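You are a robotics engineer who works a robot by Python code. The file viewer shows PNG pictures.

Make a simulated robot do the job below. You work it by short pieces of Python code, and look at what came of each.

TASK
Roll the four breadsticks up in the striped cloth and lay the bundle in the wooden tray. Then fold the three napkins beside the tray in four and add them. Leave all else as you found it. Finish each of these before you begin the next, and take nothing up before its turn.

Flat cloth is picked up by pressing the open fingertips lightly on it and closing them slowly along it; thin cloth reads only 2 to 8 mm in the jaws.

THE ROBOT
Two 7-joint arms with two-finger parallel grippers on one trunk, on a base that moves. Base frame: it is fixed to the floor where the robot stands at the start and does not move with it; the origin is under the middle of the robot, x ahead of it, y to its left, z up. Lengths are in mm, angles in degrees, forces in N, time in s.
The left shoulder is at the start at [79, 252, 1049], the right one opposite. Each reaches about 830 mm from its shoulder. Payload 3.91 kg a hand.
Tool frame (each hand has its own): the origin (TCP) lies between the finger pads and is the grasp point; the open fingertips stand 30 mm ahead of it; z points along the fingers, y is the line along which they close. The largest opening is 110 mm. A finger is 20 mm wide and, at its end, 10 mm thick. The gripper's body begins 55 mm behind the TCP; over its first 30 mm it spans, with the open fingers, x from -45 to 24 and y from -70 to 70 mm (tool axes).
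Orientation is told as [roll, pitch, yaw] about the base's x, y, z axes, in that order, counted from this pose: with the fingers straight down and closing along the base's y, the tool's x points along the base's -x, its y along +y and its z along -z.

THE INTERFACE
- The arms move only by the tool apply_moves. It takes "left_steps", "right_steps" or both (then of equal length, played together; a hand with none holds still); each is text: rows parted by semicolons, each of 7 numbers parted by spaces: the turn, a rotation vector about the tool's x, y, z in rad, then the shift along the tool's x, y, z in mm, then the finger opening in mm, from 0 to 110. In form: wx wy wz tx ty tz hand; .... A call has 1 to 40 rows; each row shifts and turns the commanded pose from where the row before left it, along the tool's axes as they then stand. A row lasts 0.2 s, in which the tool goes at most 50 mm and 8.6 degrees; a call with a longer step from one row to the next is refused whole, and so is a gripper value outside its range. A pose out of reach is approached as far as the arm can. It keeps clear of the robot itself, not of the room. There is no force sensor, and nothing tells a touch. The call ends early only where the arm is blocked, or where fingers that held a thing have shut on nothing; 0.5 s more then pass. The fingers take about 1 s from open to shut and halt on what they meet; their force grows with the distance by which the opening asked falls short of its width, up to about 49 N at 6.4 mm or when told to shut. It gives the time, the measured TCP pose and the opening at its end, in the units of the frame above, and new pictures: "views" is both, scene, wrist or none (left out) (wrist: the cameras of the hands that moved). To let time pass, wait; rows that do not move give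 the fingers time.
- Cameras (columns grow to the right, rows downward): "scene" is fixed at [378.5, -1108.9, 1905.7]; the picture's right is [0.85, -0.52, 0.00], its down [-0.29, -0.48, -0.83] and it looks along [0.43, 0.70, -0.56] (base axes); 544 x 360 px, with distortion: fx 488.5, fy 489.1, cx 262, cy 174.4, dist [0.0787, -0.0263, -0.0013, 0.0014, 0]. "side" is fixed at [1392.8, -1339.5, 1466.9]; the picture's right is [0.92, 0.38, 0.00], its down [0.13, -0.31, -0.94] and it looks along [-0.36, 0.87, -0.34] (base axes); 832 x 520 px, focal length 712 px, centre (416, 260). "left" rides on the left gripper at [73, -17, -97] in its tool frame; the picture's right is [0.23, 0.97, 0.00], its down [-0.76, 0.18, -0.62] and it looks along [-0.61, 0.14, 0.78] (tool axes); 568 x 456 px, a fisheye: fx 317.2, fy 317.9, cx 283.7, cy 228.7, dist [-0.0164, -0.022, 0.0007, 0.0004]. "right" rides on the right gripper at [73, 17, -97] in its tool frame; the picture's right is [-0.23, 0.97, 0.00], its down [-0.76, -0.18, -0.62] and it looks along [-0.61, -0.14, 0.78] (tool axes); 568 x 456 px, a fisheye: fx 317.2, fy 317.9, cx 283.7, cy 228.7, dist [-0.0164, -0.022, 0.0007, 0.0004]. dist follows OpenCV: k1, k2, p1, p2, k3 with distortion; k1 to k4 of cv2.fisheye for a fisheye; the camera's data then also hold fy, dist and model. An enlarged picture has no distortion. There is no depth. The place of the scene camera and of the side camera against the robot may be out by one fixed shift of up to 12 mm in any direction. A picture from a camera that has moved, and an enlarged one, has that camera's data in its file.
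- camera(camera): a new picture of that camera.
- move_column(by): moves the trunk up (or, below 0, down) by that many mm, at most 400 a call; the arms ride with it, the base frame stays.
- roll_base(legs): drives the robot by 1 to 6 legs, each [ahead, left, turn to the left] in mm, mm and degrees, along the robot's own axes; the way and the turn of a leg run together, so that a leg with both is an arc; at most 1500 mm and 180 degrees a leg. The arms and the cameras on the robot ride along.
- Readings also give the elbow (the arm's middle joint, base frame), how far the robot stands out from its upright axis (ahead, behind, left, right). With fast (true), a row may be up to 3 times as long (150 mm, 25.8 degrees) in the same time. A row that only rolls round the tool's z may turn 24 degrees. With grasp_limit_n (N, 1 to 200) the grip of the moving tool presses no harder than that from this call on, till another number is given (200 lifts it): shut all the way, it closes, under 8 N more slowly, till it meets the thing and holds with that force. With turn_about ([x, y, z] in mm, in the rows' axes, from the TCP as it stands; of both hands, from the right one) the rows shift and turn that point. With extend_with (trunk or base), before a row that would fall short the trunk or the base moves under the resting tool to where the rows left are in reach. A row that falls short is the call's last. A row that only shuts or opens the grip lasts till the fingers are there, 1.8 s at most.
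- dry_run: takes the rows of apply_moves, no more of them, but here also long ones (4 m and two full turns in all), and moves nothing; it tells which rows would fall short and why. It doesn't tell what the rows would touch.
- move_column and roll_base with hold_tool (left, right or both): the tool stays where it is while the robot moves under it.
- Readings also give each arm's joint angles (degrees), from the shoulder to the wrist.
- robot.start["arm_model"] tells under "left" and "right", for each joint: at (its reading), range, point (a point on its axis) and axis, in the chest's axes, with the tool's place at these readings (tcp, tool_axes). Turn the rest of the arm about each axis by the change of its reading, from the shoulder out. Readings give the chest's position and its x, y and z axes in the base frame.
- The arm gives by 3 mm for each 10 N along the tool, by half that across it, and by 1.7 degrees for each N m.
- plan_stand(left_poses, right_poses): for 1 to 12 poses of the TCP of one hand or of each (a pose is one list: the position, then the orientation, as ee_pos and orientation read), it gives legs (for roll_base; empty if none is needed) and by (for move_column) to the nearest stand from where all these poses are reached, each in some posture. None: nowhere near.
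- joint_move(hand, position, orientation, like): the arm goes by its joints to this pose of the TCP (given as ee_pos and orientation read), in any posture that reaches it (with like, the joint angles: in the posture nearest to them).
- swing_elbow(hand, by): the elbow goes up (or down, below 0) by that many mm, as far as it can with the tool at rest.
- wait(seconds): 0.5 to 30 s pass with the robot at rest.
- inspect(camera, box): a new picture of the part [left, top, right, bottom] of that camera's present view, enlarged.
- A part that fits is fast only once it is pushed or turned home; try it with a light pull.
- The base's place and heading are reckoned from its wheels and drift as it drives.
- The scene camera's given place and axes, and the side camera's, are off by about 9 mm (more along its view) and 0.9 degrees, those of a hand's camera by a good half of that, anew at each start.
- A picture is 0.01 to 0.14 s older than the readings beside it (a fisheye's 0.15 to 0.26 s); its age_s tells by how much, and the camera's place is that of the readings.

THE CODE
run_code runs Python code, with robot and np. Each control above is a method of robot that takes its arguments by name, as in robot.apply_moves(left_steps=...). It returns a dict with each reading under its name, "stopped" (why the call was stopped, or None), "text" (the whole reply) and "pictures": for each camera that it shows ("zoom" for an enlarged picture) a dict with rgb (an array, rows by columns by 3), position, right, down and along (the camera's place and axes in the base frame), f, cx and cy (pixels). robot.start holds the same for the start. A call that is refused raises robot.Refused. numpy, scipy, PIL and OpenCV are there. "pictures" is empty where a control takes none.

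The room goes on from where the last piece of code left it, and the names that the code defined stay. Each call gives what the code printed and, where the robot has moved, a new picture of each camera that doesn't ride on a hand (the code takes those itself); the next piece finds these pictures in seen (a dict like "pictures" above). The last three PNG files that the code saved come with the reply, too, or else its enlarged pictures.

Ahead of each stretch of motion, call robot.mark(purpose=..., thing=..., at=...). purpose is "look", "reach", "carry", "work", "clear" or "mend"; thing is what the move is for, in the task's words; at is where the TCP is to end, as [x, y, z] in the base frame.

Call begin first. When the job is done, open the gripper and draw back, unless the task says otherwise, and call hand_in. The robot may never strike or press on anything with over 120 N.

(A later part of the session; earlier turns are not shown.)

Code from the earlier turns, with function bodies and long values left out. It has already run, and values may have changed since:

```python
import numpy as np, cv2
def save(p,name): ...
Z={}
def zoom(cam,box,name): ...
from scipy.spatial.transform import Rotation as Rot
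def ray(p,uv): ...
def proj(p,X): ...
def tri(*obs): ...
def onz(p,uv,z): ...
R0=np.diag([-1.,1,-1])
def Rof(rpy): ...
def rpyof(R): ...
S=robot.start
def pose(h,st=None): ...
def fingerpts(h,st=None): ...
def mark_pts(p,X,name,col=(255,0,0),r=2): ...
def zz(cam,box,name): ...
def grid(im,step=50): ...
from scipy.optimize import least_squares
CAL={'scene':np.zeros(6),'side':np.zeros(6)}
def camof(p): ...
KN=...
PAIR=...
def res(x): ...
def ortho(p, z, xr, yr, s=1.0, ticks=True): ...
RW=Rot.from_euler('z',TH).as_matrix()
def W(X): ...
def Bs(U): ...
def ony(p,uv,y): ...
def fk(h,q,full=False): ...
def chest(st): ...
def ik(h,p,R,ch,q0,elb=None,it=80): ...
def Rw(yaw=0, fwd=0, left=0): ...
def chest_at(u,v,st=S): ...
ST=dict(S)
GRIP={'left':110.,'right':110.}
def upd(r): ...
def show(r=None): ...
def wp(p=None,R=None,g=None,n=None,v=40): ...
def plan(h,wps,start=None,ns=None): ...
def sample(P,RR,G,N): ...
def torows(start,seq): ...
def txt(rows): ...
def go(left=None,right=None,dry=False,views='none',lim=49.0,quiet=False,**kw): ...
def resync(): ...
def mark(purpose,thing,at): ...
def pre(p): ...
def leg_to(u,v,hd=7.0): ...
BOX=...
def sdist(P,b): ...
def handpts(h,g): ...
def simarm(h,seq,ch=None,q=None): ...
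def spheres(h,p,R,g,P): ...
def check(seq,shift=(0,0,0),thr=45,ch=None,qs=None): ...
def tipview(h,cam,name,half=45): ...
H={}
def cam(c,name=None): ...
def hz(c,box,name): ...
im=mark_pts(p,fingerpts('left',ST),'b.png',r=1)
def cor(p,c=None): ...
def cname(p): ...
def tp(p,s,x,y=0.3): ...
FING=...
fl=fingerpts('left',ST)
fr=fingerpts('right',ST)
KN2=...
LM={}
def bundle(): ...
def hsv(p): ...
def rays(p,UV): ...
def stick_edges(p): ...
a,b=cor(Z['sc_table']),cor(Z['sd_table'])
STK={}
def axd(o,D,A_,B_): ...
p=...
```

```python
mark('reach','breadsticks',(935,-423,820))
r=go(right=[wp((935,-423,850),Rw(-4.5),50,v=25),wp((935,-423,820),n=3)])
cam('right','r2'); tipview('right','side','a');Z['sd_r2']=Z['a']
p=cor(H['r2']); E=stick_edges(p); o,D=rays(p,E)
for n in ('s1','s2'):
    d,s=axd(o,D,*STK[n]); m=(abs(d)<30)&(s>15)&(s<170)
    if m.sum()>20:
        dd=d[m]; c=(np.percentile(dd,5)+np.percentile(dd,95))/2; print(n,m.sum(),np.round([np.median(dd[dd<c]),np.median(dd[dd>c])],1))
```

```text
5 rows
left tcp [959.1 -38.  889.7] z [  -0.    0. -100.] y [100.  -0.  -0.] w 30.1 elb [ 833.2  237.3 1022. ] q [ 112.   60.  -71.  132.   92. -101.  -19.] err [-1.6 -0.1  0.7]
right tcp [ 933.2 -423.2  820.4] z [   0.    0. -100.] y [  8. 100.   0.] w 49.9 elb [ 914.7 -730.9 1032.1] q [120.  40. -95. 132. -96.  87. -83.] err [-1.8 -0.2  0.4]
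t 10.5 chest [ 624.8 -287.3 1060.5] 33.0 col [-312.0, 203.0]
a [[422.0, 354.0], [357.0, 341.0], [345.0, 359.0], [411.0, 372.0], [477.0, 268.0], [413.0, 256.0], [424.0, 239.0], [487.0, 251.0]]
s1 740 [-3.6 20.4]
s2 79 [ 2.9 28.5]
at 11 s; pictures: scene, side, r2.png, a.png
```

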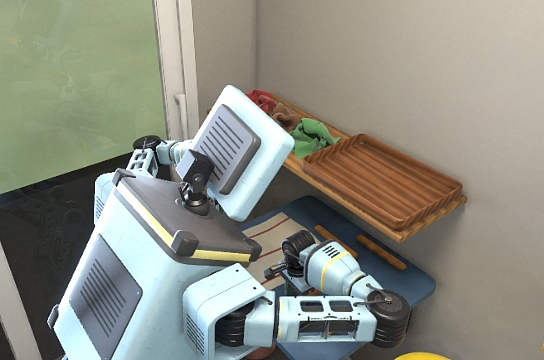

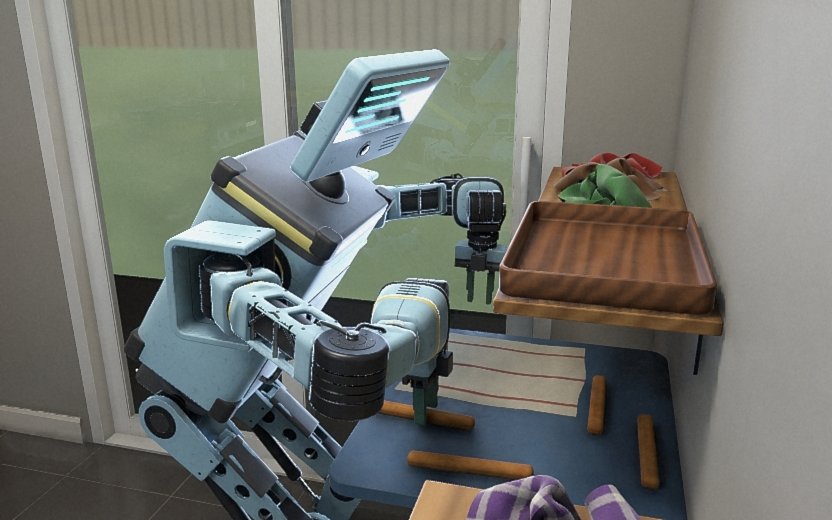

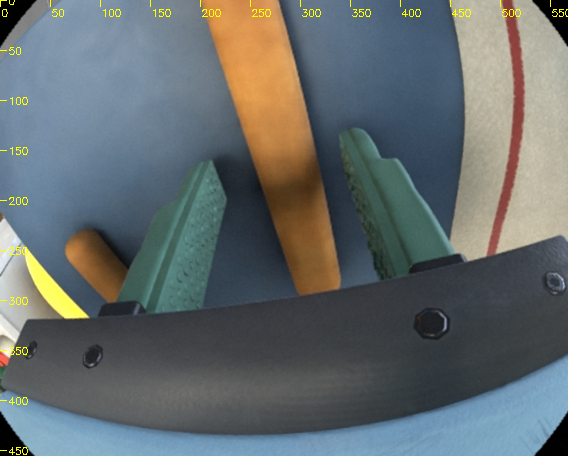

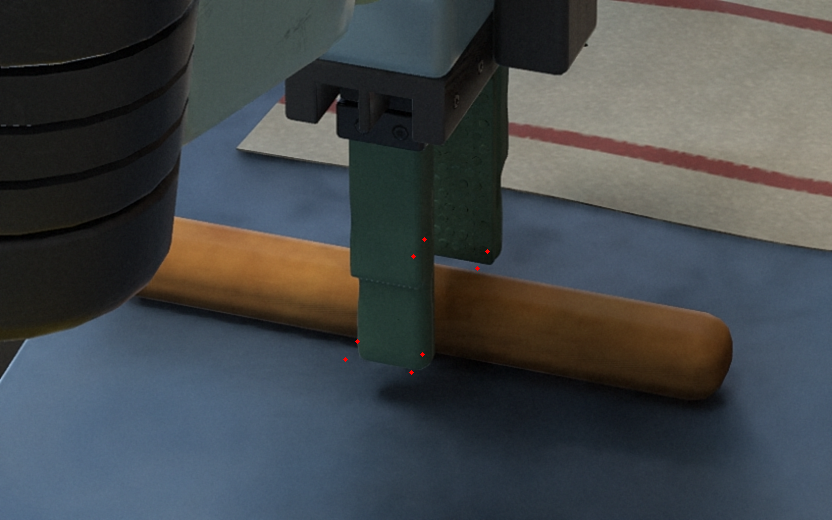

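```python
mark('reach','breadsticks',(934,-421,816))
r=go(right=[wp((934,-421,816),g=38,n=1),wp(g=0,n=1)],grasp_limit_n=8)
carry=[wp((936,-415,850),n=2),wp((966,-215,850),Rw(-90)),wp((968,-200,824),n=3)]
seq=go(right=carry,dry=True); check(seq)
```

```text
2 rows
left tcp [959.  -38.  889.7] z [  -0.    0. -100.] y [100.  -0.  -0.] w 30.1 elb [ 833.2  237.3 1022. ] q [ 112.   60.  -71.  132.   92. -101.  -19.] err [-1.7 -0.1  0.7]
right tcp [ 932.9 -420.9  816.9] z [   0.    0. -100.] y [  8. 100.   0.] w 25.3 elb [ 916.  -727.9 1030.1] q [119.  40. -95. 132. -97.  86. -83.] err [-1.1  0.1  0.9]
t 13.1 chest [ 624.7 -287.3 1060.5] 33.0 col [-312.0, 203.0]
dry 18 rows: every row is in reach
right maxerr 0.5 end q [120.  -0. -93.  96. -93.  87.   7.] elb [ 973. -508. 1030.] {'table/finger': (13, 17)}
between arms (16, 17, 'body', 'cam')
at 13 s; pictures: scene, side
```

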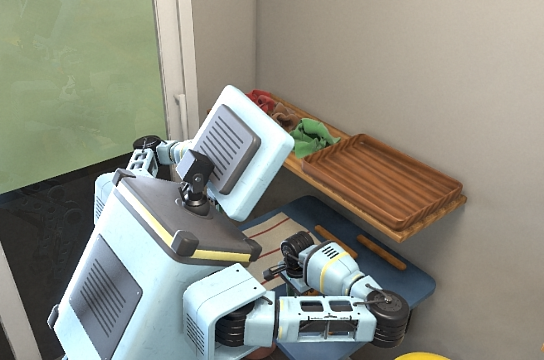

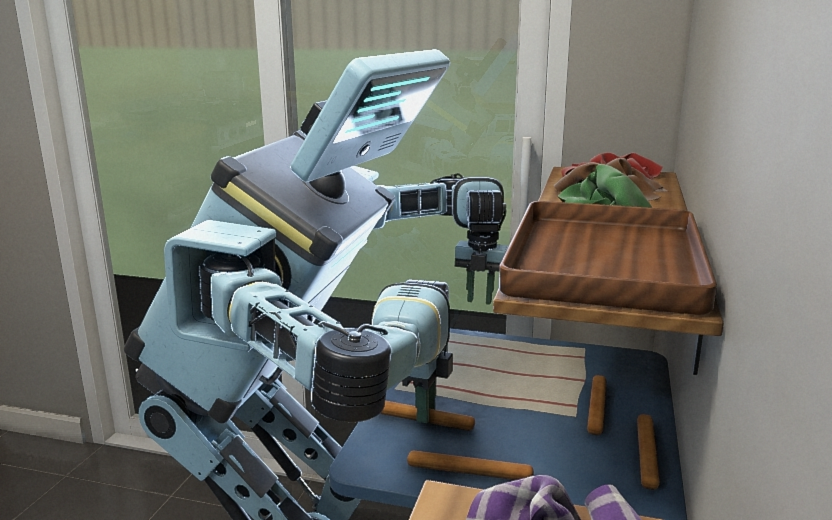

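```python
mark('carry','breadsticks',(968,-200,818))
r=go(right=carry+[wp((968,-200,818),n=2)])
cam('right','r3'); cam('left','l3'); tipview('right','side','a',half=60);Z['sd_r3']=Z['a']
```

```text
20 rows
left tcp [959.  -38.  889.6] z [  -0.    0. -100.] y [100.  -0.  -0.] w 30.1 elb [ 833.2  237.3 1022. ] q [ 112.   60.  -71.  132.   92. -101.  -19.] err [-1.7 -0.1  0.6]
right tcp [ 966.6 -199.1  818.8] z [   0.    0. -100.] y [100.   1.   0.] w 25.3 elb [ 973.3 -507.5 1029.9] q [120.  -0. -94.  96. -94.  86.   7.] err [-1.4  0.9  0.8]
t 17.5 chest [ 624.7 -287.3 1060.7] 33.0 col [-312.0, 203.0]
a [[386.0, 312.0], [395.0, 292.0], [374.0, 289.0], [365.0, 309.0], [442.0, 318.0], [450.0, 298.0], [471.0, 301.0], [464.0, 321.0]]
at 17 s; pictures: scene, side, r3.png, l3.png, a.png
```

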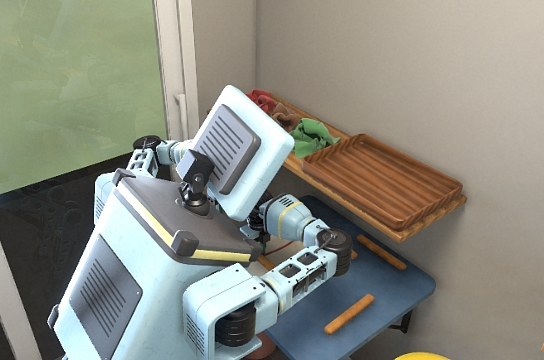

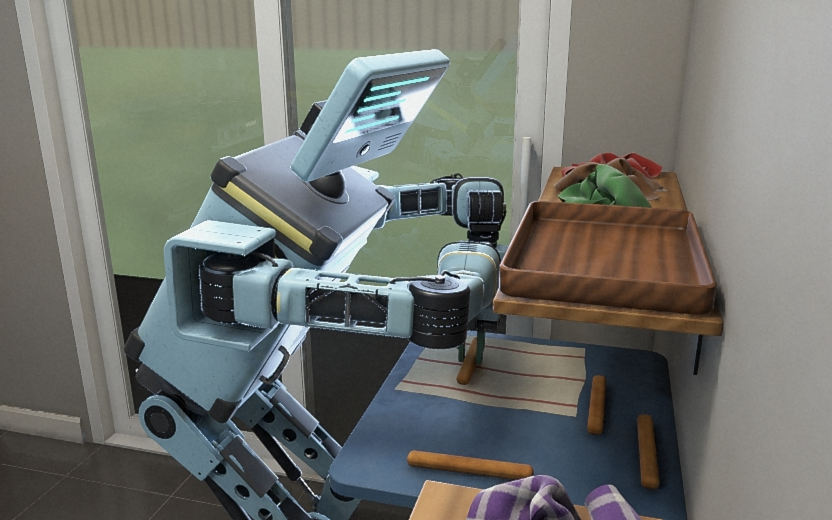

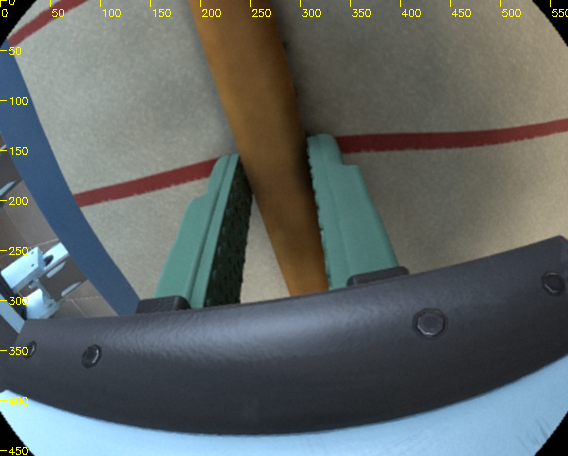

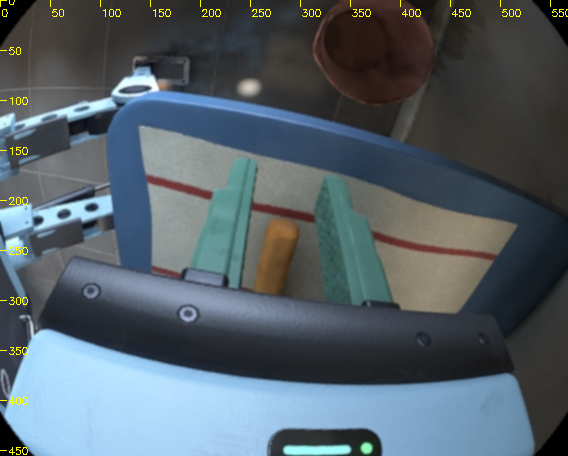

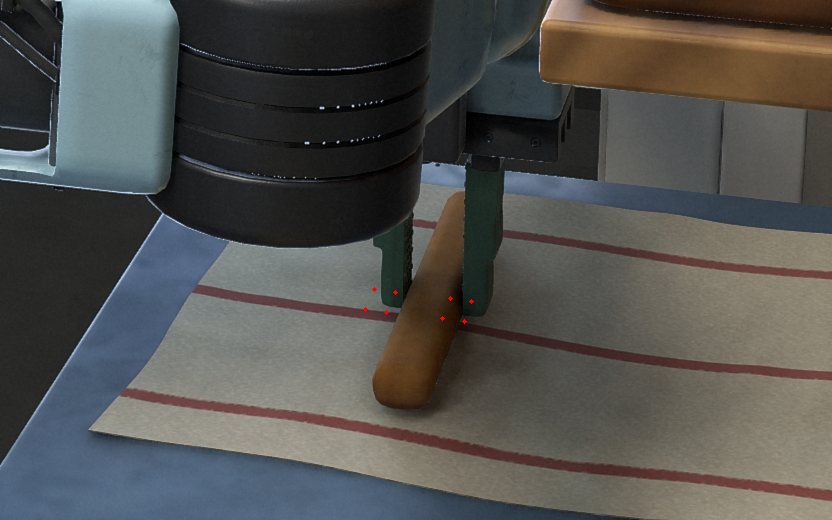

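```python
print(W(onz(cor(H['l3']),(285,222),800)),W(onz(cor(Z['sd_r3']),(403,385),797)),W(onz(cor(Z['sd_r3']),(462,197),803)))
mark('clear','breadsticks',(968,-200,850))
GRIP['right']=25.
r=go(right=[wp(g=35,n=1)],quiet=True)
mark('reach','breadsticks',(1037,-548,813))
w_=[wp((968,-203,850),n=2),wp((1000,-400,852),Rw(-38),50),wp((1037,-548,846),Rw(2.5),50),wp((1037,-548,814),n=3)]
seq=go(right=w_,dry=True); check(seq)
```

```text
[ 972.3 -101.7  800. ] [ 977.7 -288.6  797. ] [ 970.2 -111.3  803. ]
dry 19 rows: every row is in reach
right maxerr 0.4 end q [ 120.   55.  -94.  114.  -94.   84. -123.] elb [ 855. -796. 1036.] {'table/finger': (3, 18), 'shelf/wrist': (28, 15), 'trayF/wrist': (45, 14)}
between arms (16, 0, 'body', 'cam')
at 18 s; pictures: scene, side
```

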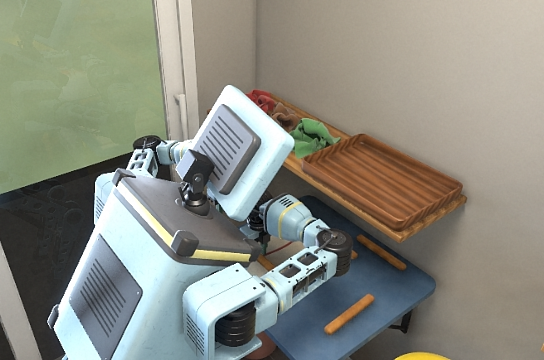

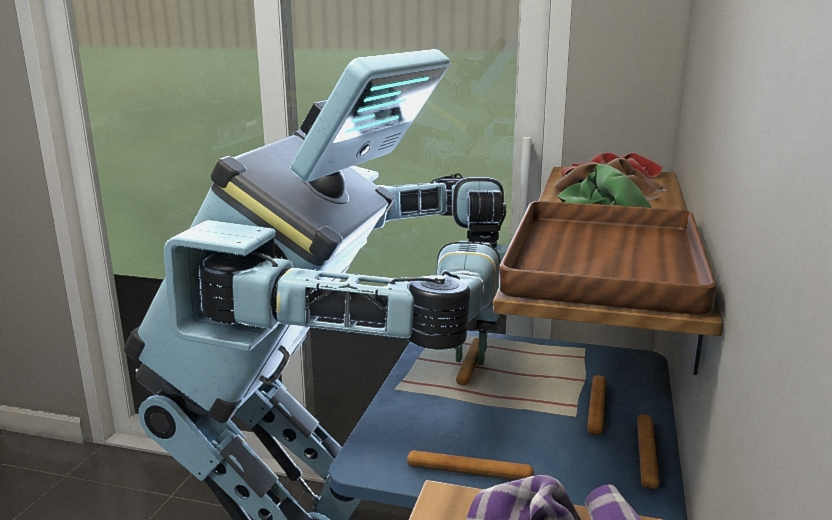

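```python
r=go(right=w_)
cam('right','r4'); cam('left','l4')
def stick_off(name,n):
    p=cor(H[name]); E=stick_edges(p); o,D=rays(p,E); A_=STK[n].copy(); A_[:,2]=790
    d,s=axd(o,D,*A_)
    for lo,hi in((15,70),(70,120),(120,170)):
        m=(abs(d)<35)&(s>lo)&(s<hi)
        if m.sum()>10:
            dd=d[m]; c=(np.percentile(dd,5)+np.percentile(dd,95))/2; print(n,lo,m.sum(),np.round([np.median(dd[dd<c]),np.median(dd[dd>c])],1))
stick_off('r4','s2')
```

```text
19 rows
left tcp [959.1 -38.1 889.5] z [  -0.    0. -100.] y [100.  -0.  -0.] w 30.1 elb [ 832.1  237.4 1023. ] q [ 111.   60.  -71.  131.   92. -100.  -19.] err [-1.6 -0.2  0.5]
right tcp [1035.4 -547.4  814.8] z [   0.    0. -100.] y [ -5. 100.   0.] w 48.4 elb [ 854.5 -796.  1036. ] q [ 119.   55.  -94.  114.  -95.   84. -123.] err [-1.6  0.6  0.8]
t 22.4 chest [ 624.4 -287.3 1062.8] 32.9 col [-312.0, 203.0]
s2 15 305 [-4.  21.8]
s2 70 248 [-3.9 21.8]
s2 120 189 [-3.5 22.2]
at 22 s; pictures: scene, side, r4.png, l4.png
```

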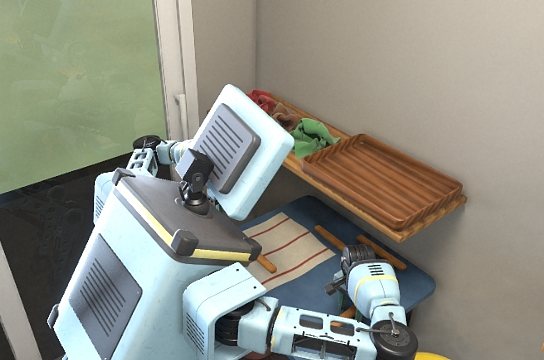

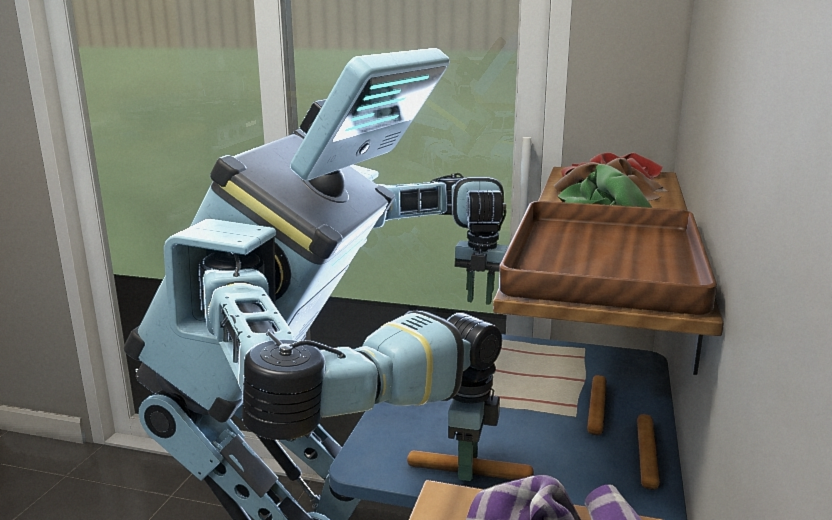

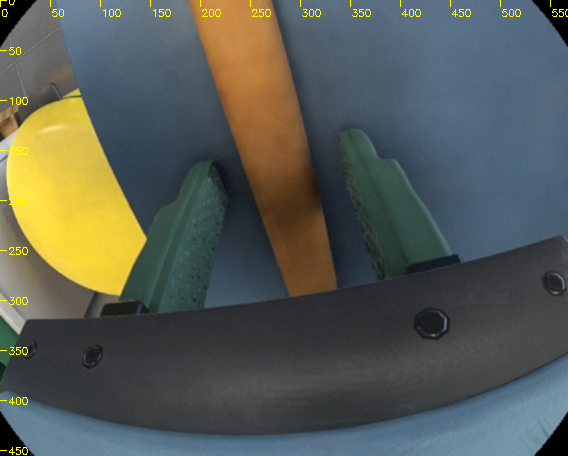

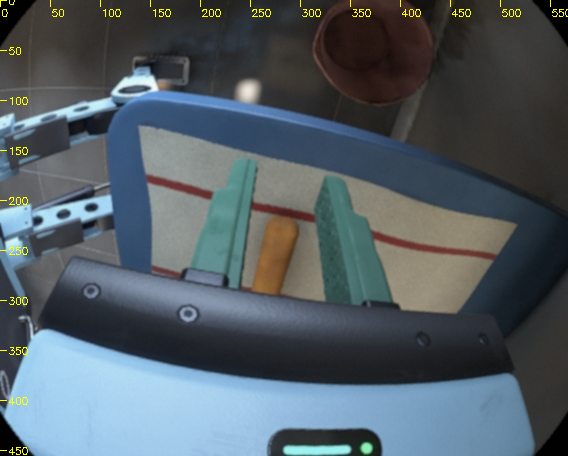

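```python
r=go(right=[wp(g=0,n=1)],grasp_limit_n=8)
assert 22<ST['right_gripper_width']<28
mark('carry','breadsticks',(1008,-200,816))
w_=[wp((1033,-540,846),n=2),wp((1008,-215,850),Rw(-90)),wp((1008,-200,826),n=3),wp((1008,-200,816),n=2)]
seq=go(right=w_,dry=True); check(seq)
r=go(right=w_)
cam('right','r5'); cam('left','l5'); tipview('right','side','a',half=60);
```

```text
1 rows
left tcp [959.1 -38.  889.7] z [  -0.    0. -100.] y [100.  -0.  -0.] w 30.1 elb [ 832.1  237.4 1023. ] q [ 111.   60.  -71.  131.   92. -101.  -19.] err [-1.6 -0.1  0.7]
right tcp [1035.4 -547.6  814.9] z [   0.    0. -100.] y [ -5. 100.   0.] w 25.3 elb [ 854.5 -796.  1036. ] q [ 119.   55.  -94.  114.  -95.   84. -123.] err [-1.6  0.4  0.9]
t 24.4 chest [ 624.5 -287.5 1062.8] 32.9 col [-312.0, 203.0]
dry 21 rows: every row is in reach
right maxerr 0.4 end q [119.  -1. -93.  88. -94.  87.  -1.] elb [ 972. -506. 1026.] {'shelf/wrist': (31, 1), 'table/finger': (5, 20)}
between arms (37, 18, 'body', 'cam')
21 rows
left tcp [959.1 -38.  889.7] z [  -0.    0. -100.] y [100.  -0.  -0.] w 30.1 elb [ 832.2  237.6 1022.1] q [ 112.   60.  -71.  131.   92. -101.  -19.] err [-1.6 -0.1  0.7]
right tcp [1006.6 -200.   817. ] z [   1.    0. -100.] y [100.  -0.   1.] w 25.3 elb [ 972.5 -506.3 1026.1] q [119.  -1. -93.  89. -94.  87.  -1.] err [-1.4  0.   1. ]
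t 28.9 chest [ 624.6 -287.4 1061.4] 32.9 col [-312.0, 203.0]
a [[387.0, 309.0], [395.0, 289.0], [373.0, 286.0], [365.0, 306.0], [443.0, 315.0], [450.0, 295.0], [472.0, 298.0], [465.0, 318.0]]
at 29 s; pictures: scene, side, r5.png, l5.png, a.png
```

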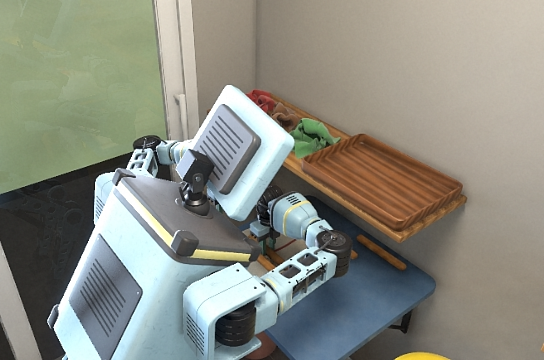

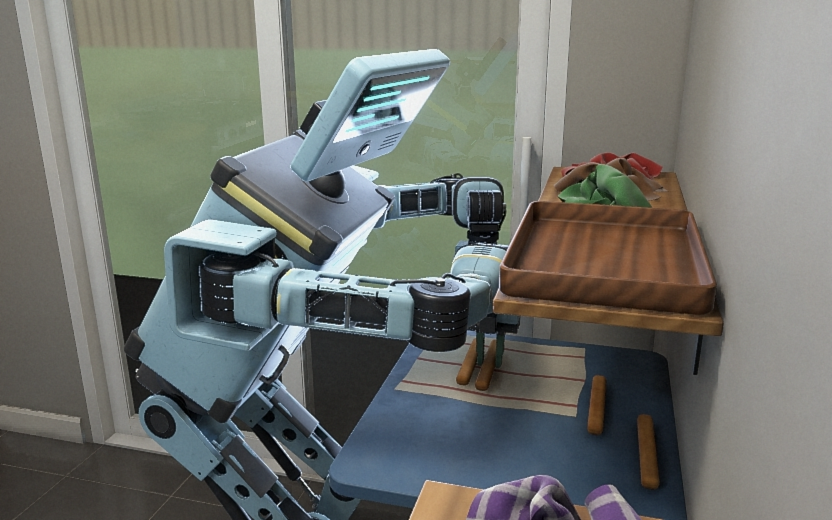

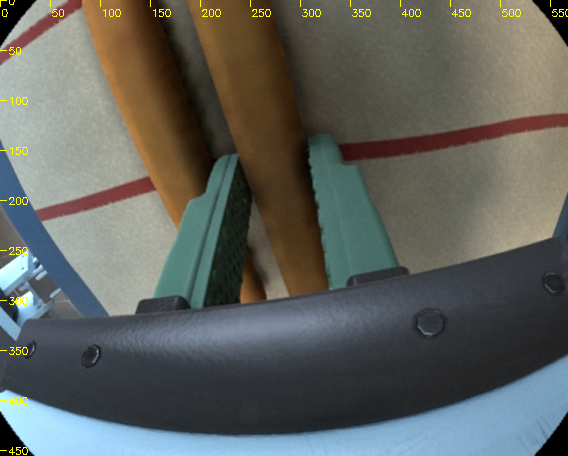

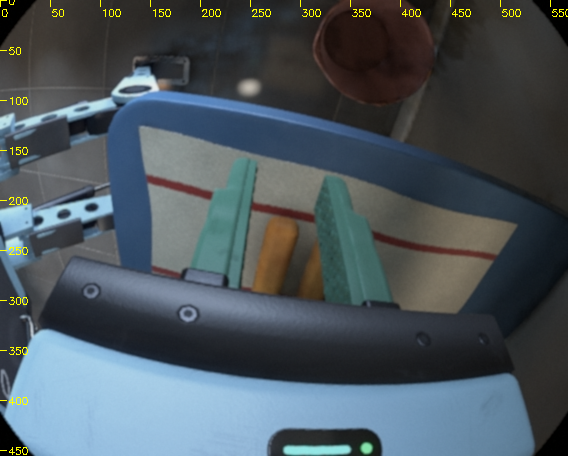

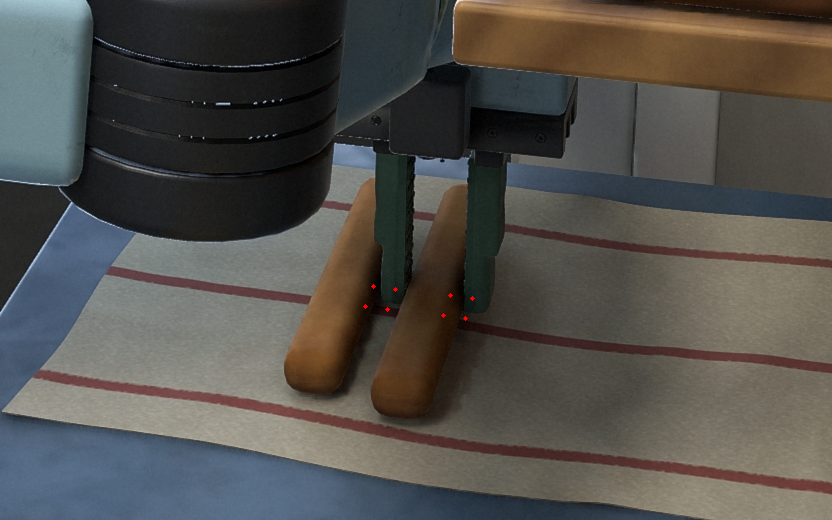

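```python
def Rw2(yaw=0,fwd=0,left=0):
    return RW@Rot.from_euler('y',-fwd,degrees=True).as_matrix()@Rot.from_euler('x',left,degrees=True).as_matrix()@Rot.from_euler('z',yaw,degrees=True).as_matrix()@R0
def tip(p,R,d=30): return np.array(p,float)-W(R[:,2])*d   # TCP for a fingertip place
BOX['shelf']=((1078,-637,1088),(1364,248,1115)); BOX['wall']=((1360,-2000,0),(1500,500,2500)); BOX['table']=((820,-630,750),(1360,-32,777))
GRIP['right']=25.
mark('clear','breadsticks',(1008,-200,845))
r=go(right=[wp(g=31,n=1)],quiet=True)
R3=Rw2(-90,0,25)
w_=[wp((1008,-201,843),n=2),wp(tip((1060,-225,816),R3),R3,46,n=4),wp(tip((1224,-297,814),R3)),wp(tip((1224,-297,786),R3),n=3)]
seq=go(right=w_,dry=True); check(seq)
```

```text
dry 14 rows: every row is in reach
right maxerr 0.4 end q [112.   9. -79.  50. -84.  74. -53.] elb [ 969. -564.  993.] {'table/finger': (5, 13), 'shelf/wrist': (25, 7), 'shelf/forearm': (22, 10)}
between arms (37, 0, 'body', 'cam')
at 30 s; pictures: scene, side
```

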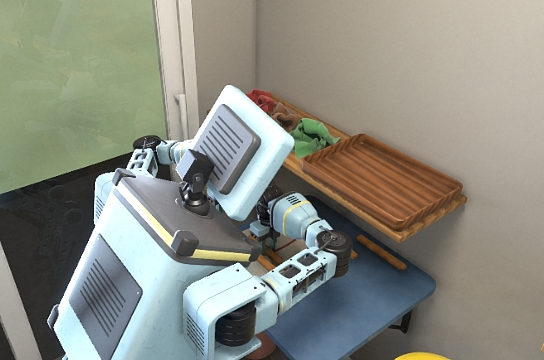

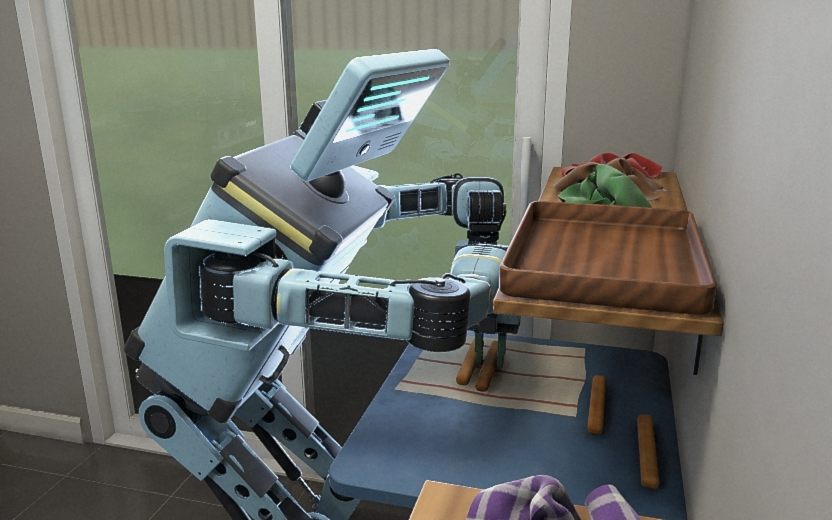

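```python
mark('reach','breadsticks',tip((1224,-297,786),R3))
r=go(right=w_[:3])
cam('right','r6'); tipview('right','side','a',half=60); stick_off('r6','s3'); stick_off('r6','s4')
```

```text
11 rows
left tcp [959.1 -38.1 889.7] z [   0.    0. -100.] y [100.  -0.   0.] w 30.1 elb [ 833.2  237.2 1022.1] q [ 112.   60.  -71.  132.   92. -101.  -19.] err [-1.6 -0.2  0.7]
right tcp [1222.  -310.   842.8] z [  0.  42. -91.] y [100.   0.   0.] w 46.4 elb [ 970.8 -569.7 1007. ] q [114.  10. -78.  52. -84.  76. -51.] err [-2.  -0.4  1.6]
t 32.2 chest [ 624.7 -287.4 1061. ] 33.0 col [-312.0, 203.0]
a [[358.0, 317.0], [362.0, 277.0], [337.0, 274.0], [333.0, 313.0], [476.0, 332.0], [479.0, 291.0], [504.0, 295.0], [502.0, 335.0]]
s3 15 129 [-21.3   5.6]
s3 70 162 [-21.5   4.8]
s3 120 141 [-21.7   4.4]
s4 15 39 [-12.7   3.1]
at 32 s; pictures: scene, side, r6.png, a.png
```

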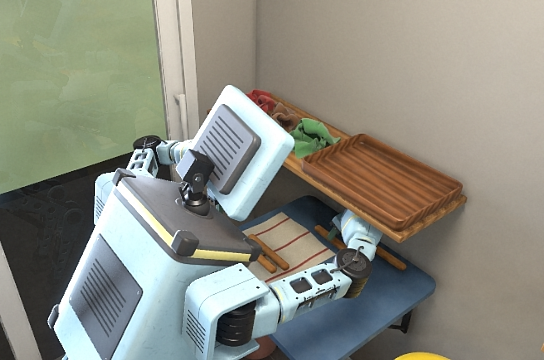

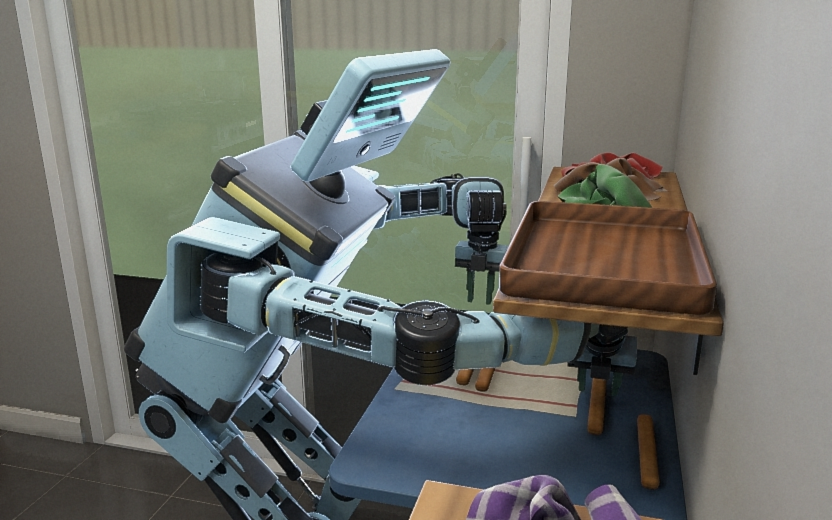

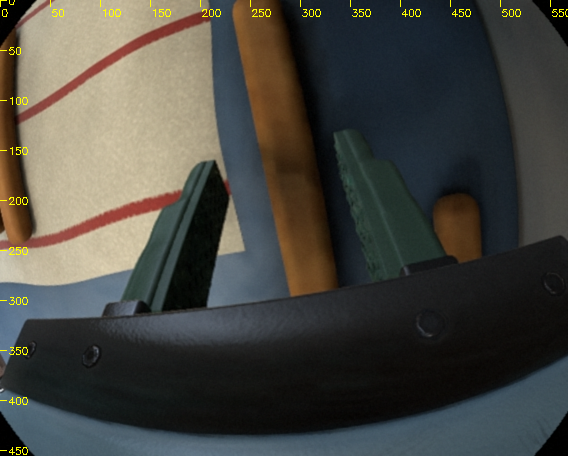

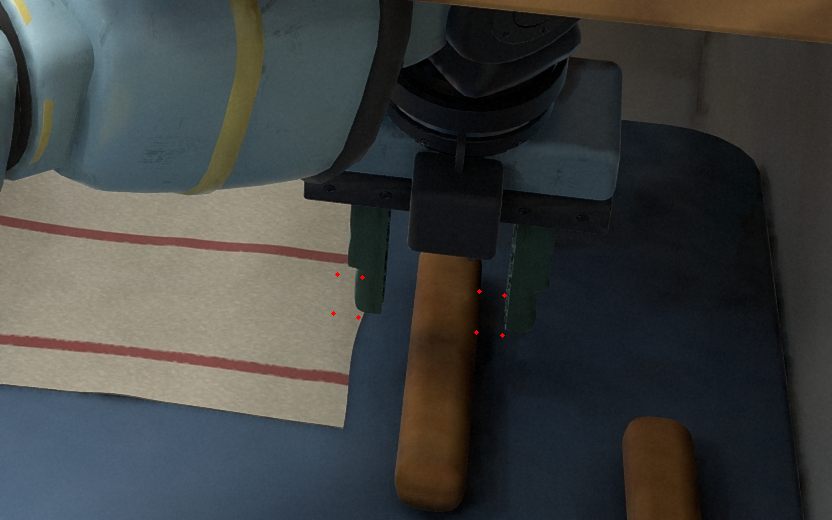

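```python
def onu(p,uv,u):
    o,d=ray(p,uv); o,d=W(o),W(d); return o+d*(u-o[0])/d[0]
print('bracket',onu(cor(S['pictures']['side']),(696,374),1362),onu(cor(S['pictures']['side']),(699,337),1362))
p=cor(H['r6']); print('s3 end',W(onz(p,(250,0),795)),'s4 end',W(onz(p,(455,195),792)),'cloth corner',W(onz(p,(244,251),778)),'table far',W(onz(p,(512,130),777)),W(onz(p,(517,220),777)),'b end',W(onz(p,(20,240),790)))
r=go(right=[wp(tip((1225,-299,786),R3),g=40,n=3),wp(g=0,n=1)],grasp_limit_n=8)
assert 22<ST['right_gripper_width']<28
w_=[wp(tip((1215,-296,806),R3),n=2),wp(tip((1062,-203,804),R3),v=35),wp(tip((1050,-200,788),R3),n=2)]
seq=go(right=w_,dry=True); check(seq)
mark('carry','breadsticks',tip((1031,-200,788),R3))
r=go(right=w_)
cam('right','r7'); tipview('right','side','a',half=60);
```

```text
bracket [1362.  -509.1  978. ] [1362.  -487.6 1027.2]
s3 end [1223.2 -212.1  795. ] s4 end [1302.9 -327.3  792. ] cloth corner [1188.5 -339.5  778. ] table far [1357.  -298.7  777. ] [1354.6 -353.3  777. ] b end [1013.6 -298.9  790. ]
4 rows
left tcp [959.  -38.  889.7] z [  -0.    0. -100.] y [100.  -0.  -0.] w 30.1 elb [ 832.2  237.2 1021.9] q [ 112.   60.  -71.  132.   92. -101.  -19.] err [-1.7 -0.1  0.7]
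right tcp [1223.6 -311.4  815. ] z [  0.  42. -91.] y [100.   0.   0.] w 25.3 elb [ 969.3 -566.3  993.3] q [112.  10. -79.  51. -84.  74. -53.] err [-1.4  0.2  1.8]
t 34.3 chest [ 624.7 -287.4 1061. ] 33.0 col [-312.0, 203.0]
dry 10 rows: every row is in reach
right maxerr 0.4 end q [111.  14. -86.  94. -97.  67. -12.] elb [ 964. -590.  983.] {'shelf/wrist': (35, 4), 'shelf/forearm': (29, 1), 'table/finger': (7, 9)}
between arms (106, 9, 'body', 'cam')
10 rows
left tcp [959.  -38.  889.7] z [  -0.    0. -100.] y [100.  -0.  -0.] w 30.1 elb [ 833.1  237.2 1022. ] q [ 112.   60.  -71.  132.   92. -101.  -19.] err [-1.7 -0.1  0.7]
right tcp [1048.1 -212.7  816.3] z [  0.  42. -91.] y [100.   0.   0.] w 25.3 elb [ 965.3 -591.1  985.1] q [111.  14. -86.  94. -97.  67. -11.] err [-1.9 -0.   1.1]
t 36.8 chest [ 624.7 -287.4 1060.9] 33.0 col [-312.0, 203.0]
a [[387.0, 319.0], [394.0, 284.0], [372.0, 281.0], [365.0, 316.0], [444.0, 326.0], [450.0, 290.0], [472.0, 293.0], [466.0, 329.0]]
at 37 s; pictures: scene, side, r7.png, a.png
```

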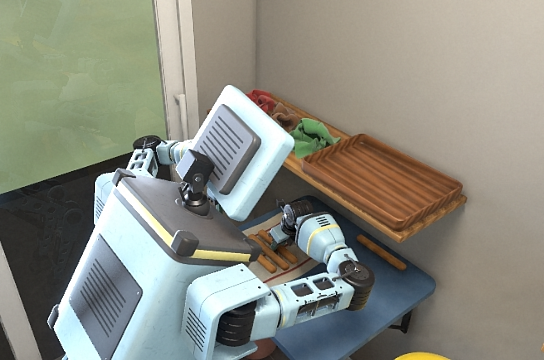

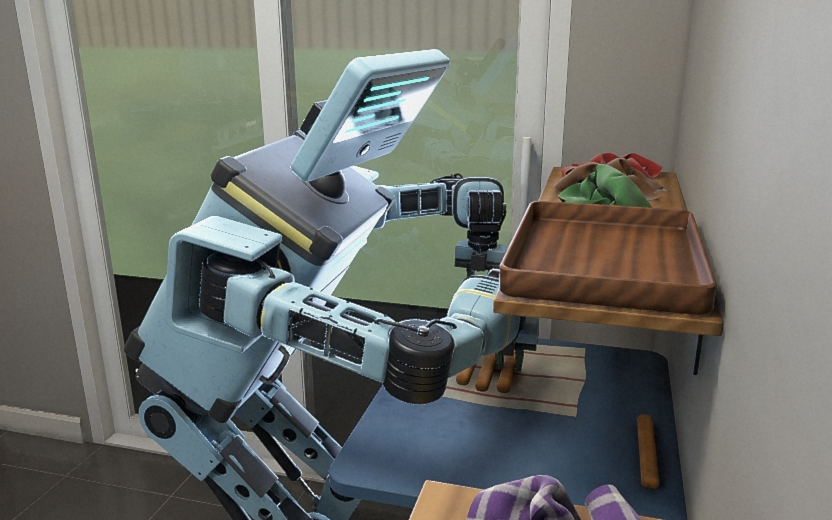

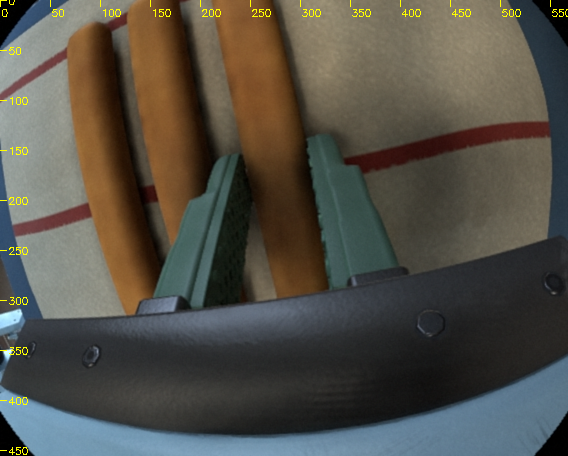

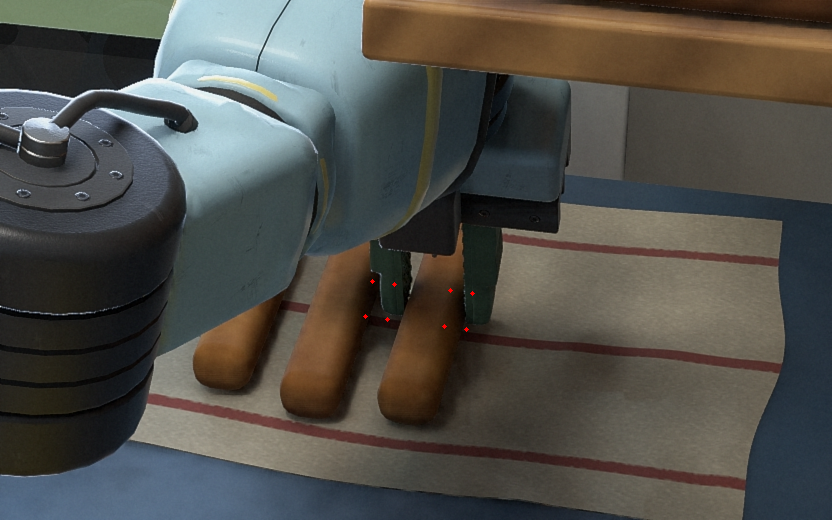

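```python
r=go(right=[wp(tip((1042,-200,790),R3),n=1),wp(tip((1031,-200,790),R3),n=3),wp(tip((1032,-200,787.5),R3),n=1)])
GRIP['right']=25.
mark('clear','breadsticks',tip((1034,-200,816),R3))
r=go(right=[wp(tip((1034,-200,787.5),R3),g=31,n=1),wp(tip((1035,-201,816),R3),n=3)])
cam('right','r8'); tipview('right','side','a',half=60);
```

```text
5 rows
left tcp [959.  -38.  889.7] z [  -0.    0. -100.] y [100.  -0.  -0.] w 30.1 elb [ 833.1  237.2 1022. ] q [ 112.   60.  -71.  132.   92. -101.  -19.] err [-1.7 -0.1  0.7]
right tcp [1030.4 -212.8  816.2] z [  0.  43. -90.] y [100.   0.   0.] w 25.3 elb [ 963.5 -594.9  983.9] q [111.  15. -87.  98. -98.  67.  -8.] err [-1.6 -0.1  1.5]
t 38.1 chest [ 624.7 -287.4 1060.9] 33.0 col [-312.0, 203.0]
4 rows
left tcp [959.  -38.  889.7] z [  -0.    0. -100.] y [100.  -0.  -0.] w 30.1 elb [ 833.1  237.2 1022. ] q [ 112.   60.  -71.  132.   92. -101.  -19.] err [-1.7 -0.1  0.7]
right tcp [1033.5 -213.2  845. ] z [  0.  42. -91.] y [100.   0.   0.] w 31.3 elb [ 966.5 -595.3  998.9] q [114.  15. -85.  98. -96.  69.  -8.] err [-1.5  0.4  1.8]
t 39.3 chest [ 624.6 -287.4 1060.9] 33.0 col [-312.0, 203.0]
a [[378.0, 316.0], [385.0, 281.0], [363.0, 279.0], [355.0, 314.0], [448.0, 324.0], [455.0, 289.0], [477.0, 292.0], [470.0, 327.0]]
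at 39 s; pictures: scene, side, r8.png, a.png
```

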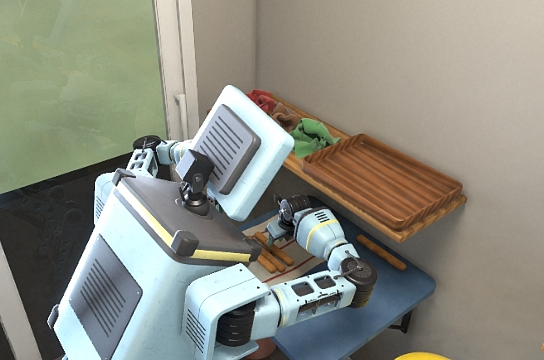

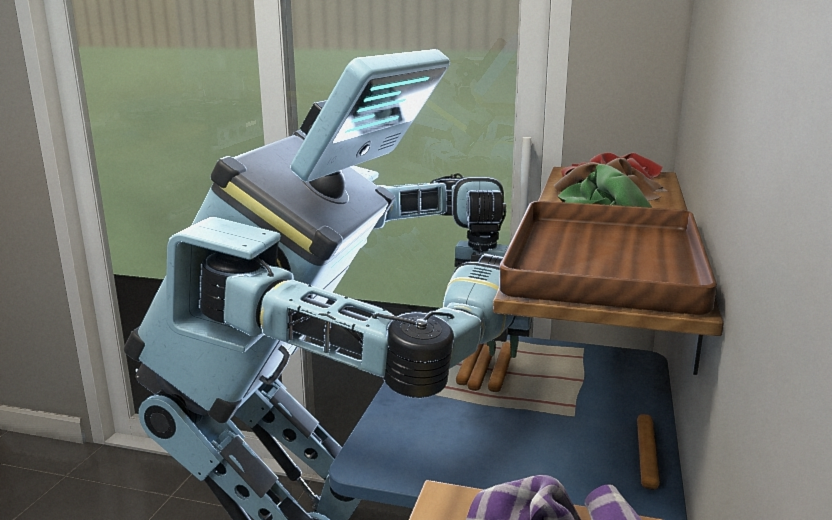

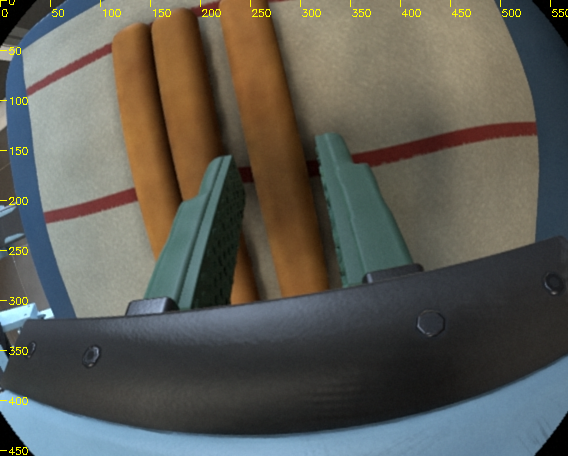

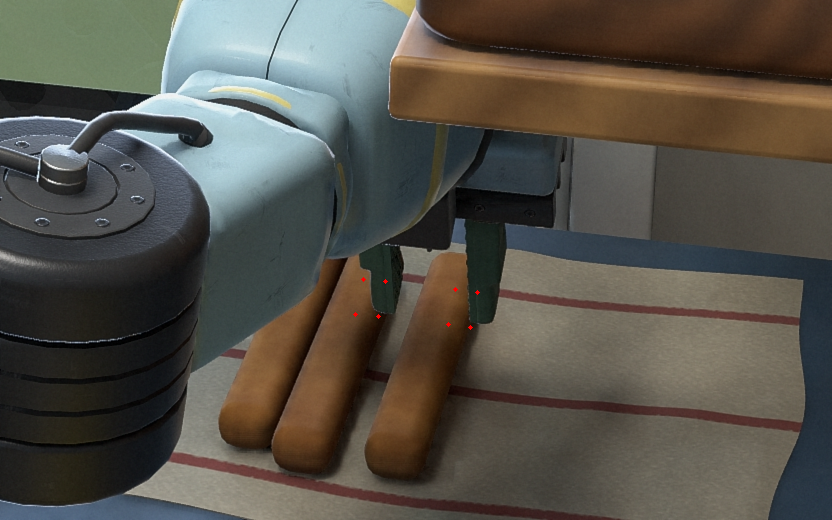

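```python
R4a=Rw2(-90,30,0); R4=Rw2(-90,15,0)
w_=[wp(tip((1190,-350,812),Rw2(-90,24,6)),Rw2(-90,24,6),42,v=36),wp(tip((1292,-427,803),R4a),R4a,42,v=30)]
seq=go(right=w_+[wp(tip((1308,-427,798),R4a),n=1),wp(tip((1309,-427,785),R4),R4,38,n=3)],dry=True); check(seq)
mark('reach','breadsticks',tip((1309,-427,785),R4))
r=go(right=w_)
cam('right','r9'); tipview('right','side','a',half=60); stick_off('r9','s4')
```

```text
dry 15 rows: every row is in reach
right maxerr 0.1 end q [118.   8. -91.  39. -99.  73. -58.] elb [ 973. -558. 1023.] {'shelf/wrist': (19, 2), 'shelf/forearm': (17, 7), 'table/finger': (0, 14), 'trayF/wrist': (44, 3), 'trayF/forearm': (43, 8), 'wall/finger': (22, 13), 'wall/body': (5, 14)}
between arms (127, 0, 'body', 'cam')
11 rows
left tcp [959.  -38.1 889.7] z [  -0.    0. -100.] y [100.  -0.  -0.] w 30.1 elb [ 833.1  237.2 1022. ] q [ 112.   60.  -71.  132.   92. -101.  -19.] err [-1.7 -0.2  0.7]
right tcp [1274.8 -428.   830.1] z [ 50.   0. -87.] y [87. -1. 50.] w 40.5 elb [ 959.3 -640.7 1028.9] q [ 120.   23.  -94.   72. -116.   65.  -33.] err [-2.2 -1.   1.1]
t 42.0 chest [ 624.7 -287.6 1060.9] 33.0 col [-312.0, 203.0]
a [[364.0, 334.0], [364.0, 303.0], [339.0, 312.0], [338.0, 342.0], [471.0, 300.0], [470.0, 270.0], [496.0, 262.0], [498.0, 292.0]]
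s4 15 224 [-22.3   4.5]
s4 70 132 [-23.    4.2]
s4 120 138 [-23.6   3.1]
at 42 s; pictures: scene, side, r9.png, a.png
```

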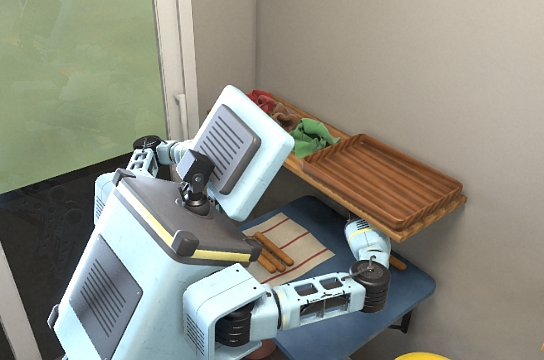

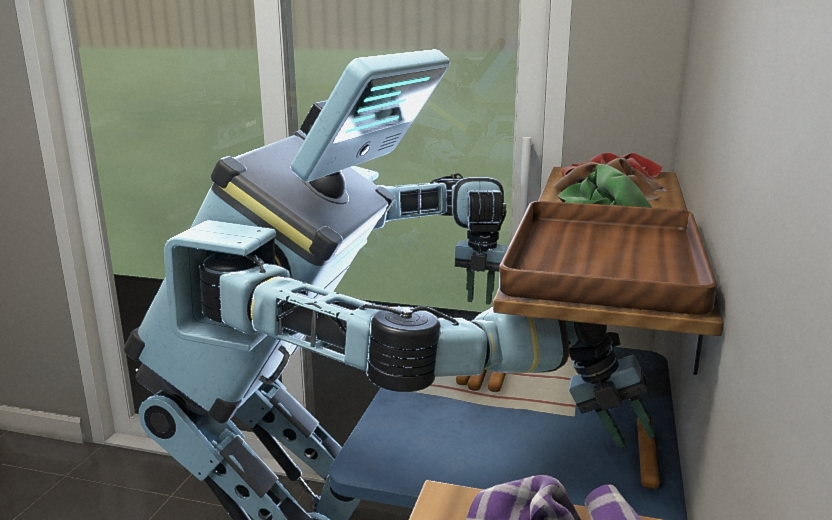

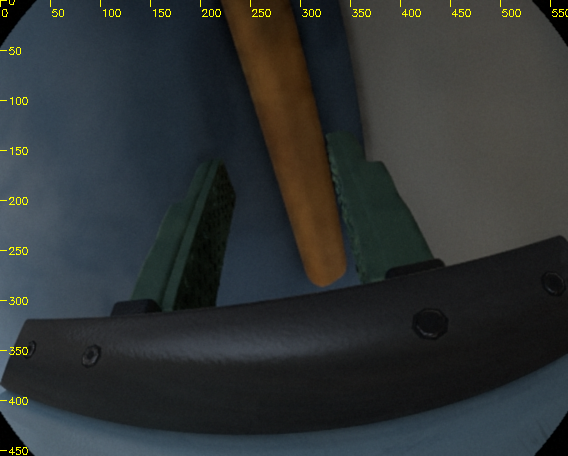

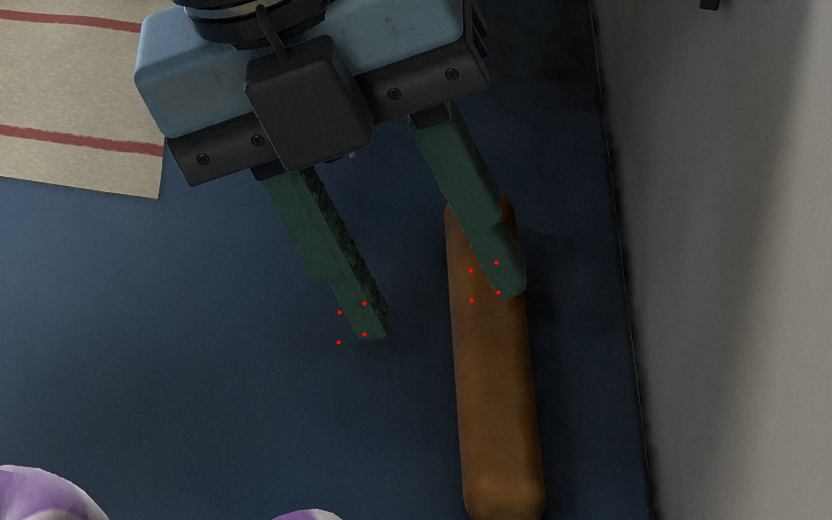

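```python
r=go(right=[wp(tip((1309,-426,799),R4a),n=2),wp(tip((1310,-426,785),R4),R4,38,n=3),wp(g=0,n=1)],grasp_limit_n=8)
cam('right','r10')
assert 22<ST['right_gripper_width']<28
p=cor(H['r8'])
for n,uvs in (('a',[(112,50),(122,130),(143,210)]),('b',[(152,40),(165,120)]),('b far',[(200,30),(215,110)]),('c',[(222,20),(243,130),(280,280)]),('c far',[(274,20),(298,130),(326,280)])):
    print(n,[W(onz(p,uv,792)) for uv in uvs])
w_=[wp(tip((1290,-420,800),Rw2(-90,22,6)),Rw2(-90,22,6),n=2),wp(tip((1110,-260,815),Rw2(-90,15,22)),Rw2(-90,15,22),v=36),wp(tip((1040,-205,826),Rw2(-90,8,15)),Rw2(-90,8,15),v=30),wp(tip((982,-198,824),Rw2(-90,0,0)),Rw2(-90,0,0),v=25)]
seq=go(right=w_,dry=True); check(seq)
```

```text
6 rows
left tcp [959.  -38.  889.7] z [  -0.    0. -100.] y [100.  -0.  -0.] w 30.1 elb [ 833.1  237.2 1022. ] q [ 112.   60.  -71.  132.   92. -101.  -19.] err [-1.7 -0.1  0.7]
right tcp [1300.6 -426.1  816.5] z [ 26.  -0. -97.] y [97. -0. 26.] w 27.9 elb [ 974.1 -560.1 1023.1] q [ 118.    8.  -90.   40. -100.   73.  -57.] err [-1.7 -0.1  2.5]
t 45.0 chest [ 624.7 -287.5 1060.9] 33.0 col [-312.0, 203.0]
a [array([ 951.1, -110.2,  792. ]), array([ 950.6, -160.9,  792. ]), array([ 952.6, -207.1,  792. ])]
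b [array([ 978.1, -116.2,  792. ]), array([ 978.1, -164.3,  792. ])]
b far [array([1005.8, -121.6,  792. ]), array([1005.5, -167.3,  792. ])]
c [array([1018.1, -119.8,  792. ]), array([1017. , -180.7,  792. ]), array([1018.4, -258.2,  792. ])]
c far [array([1043.5, -128. ,  792. ]), array([1042.6, -186.6,  792. ]), array([1041.7, -262.4,  792. ])]
dry 15 rows: every row is in reach
right maxerr 0.1 end q [122.  -1. -90.  93. -91.  90.   4.] elb [ 973. -507. 1042.] {'wall/body': (18, 0), 'shelf/wrist': (29, 9), 'shelf/forearm': (19, 3), 'table/finger': (13, 0), 'trayF/forearm': (42, 3)}
between arms (23, 14, 'body', 'cam')
at 45 s; pictures: scene, side, r10.png
```

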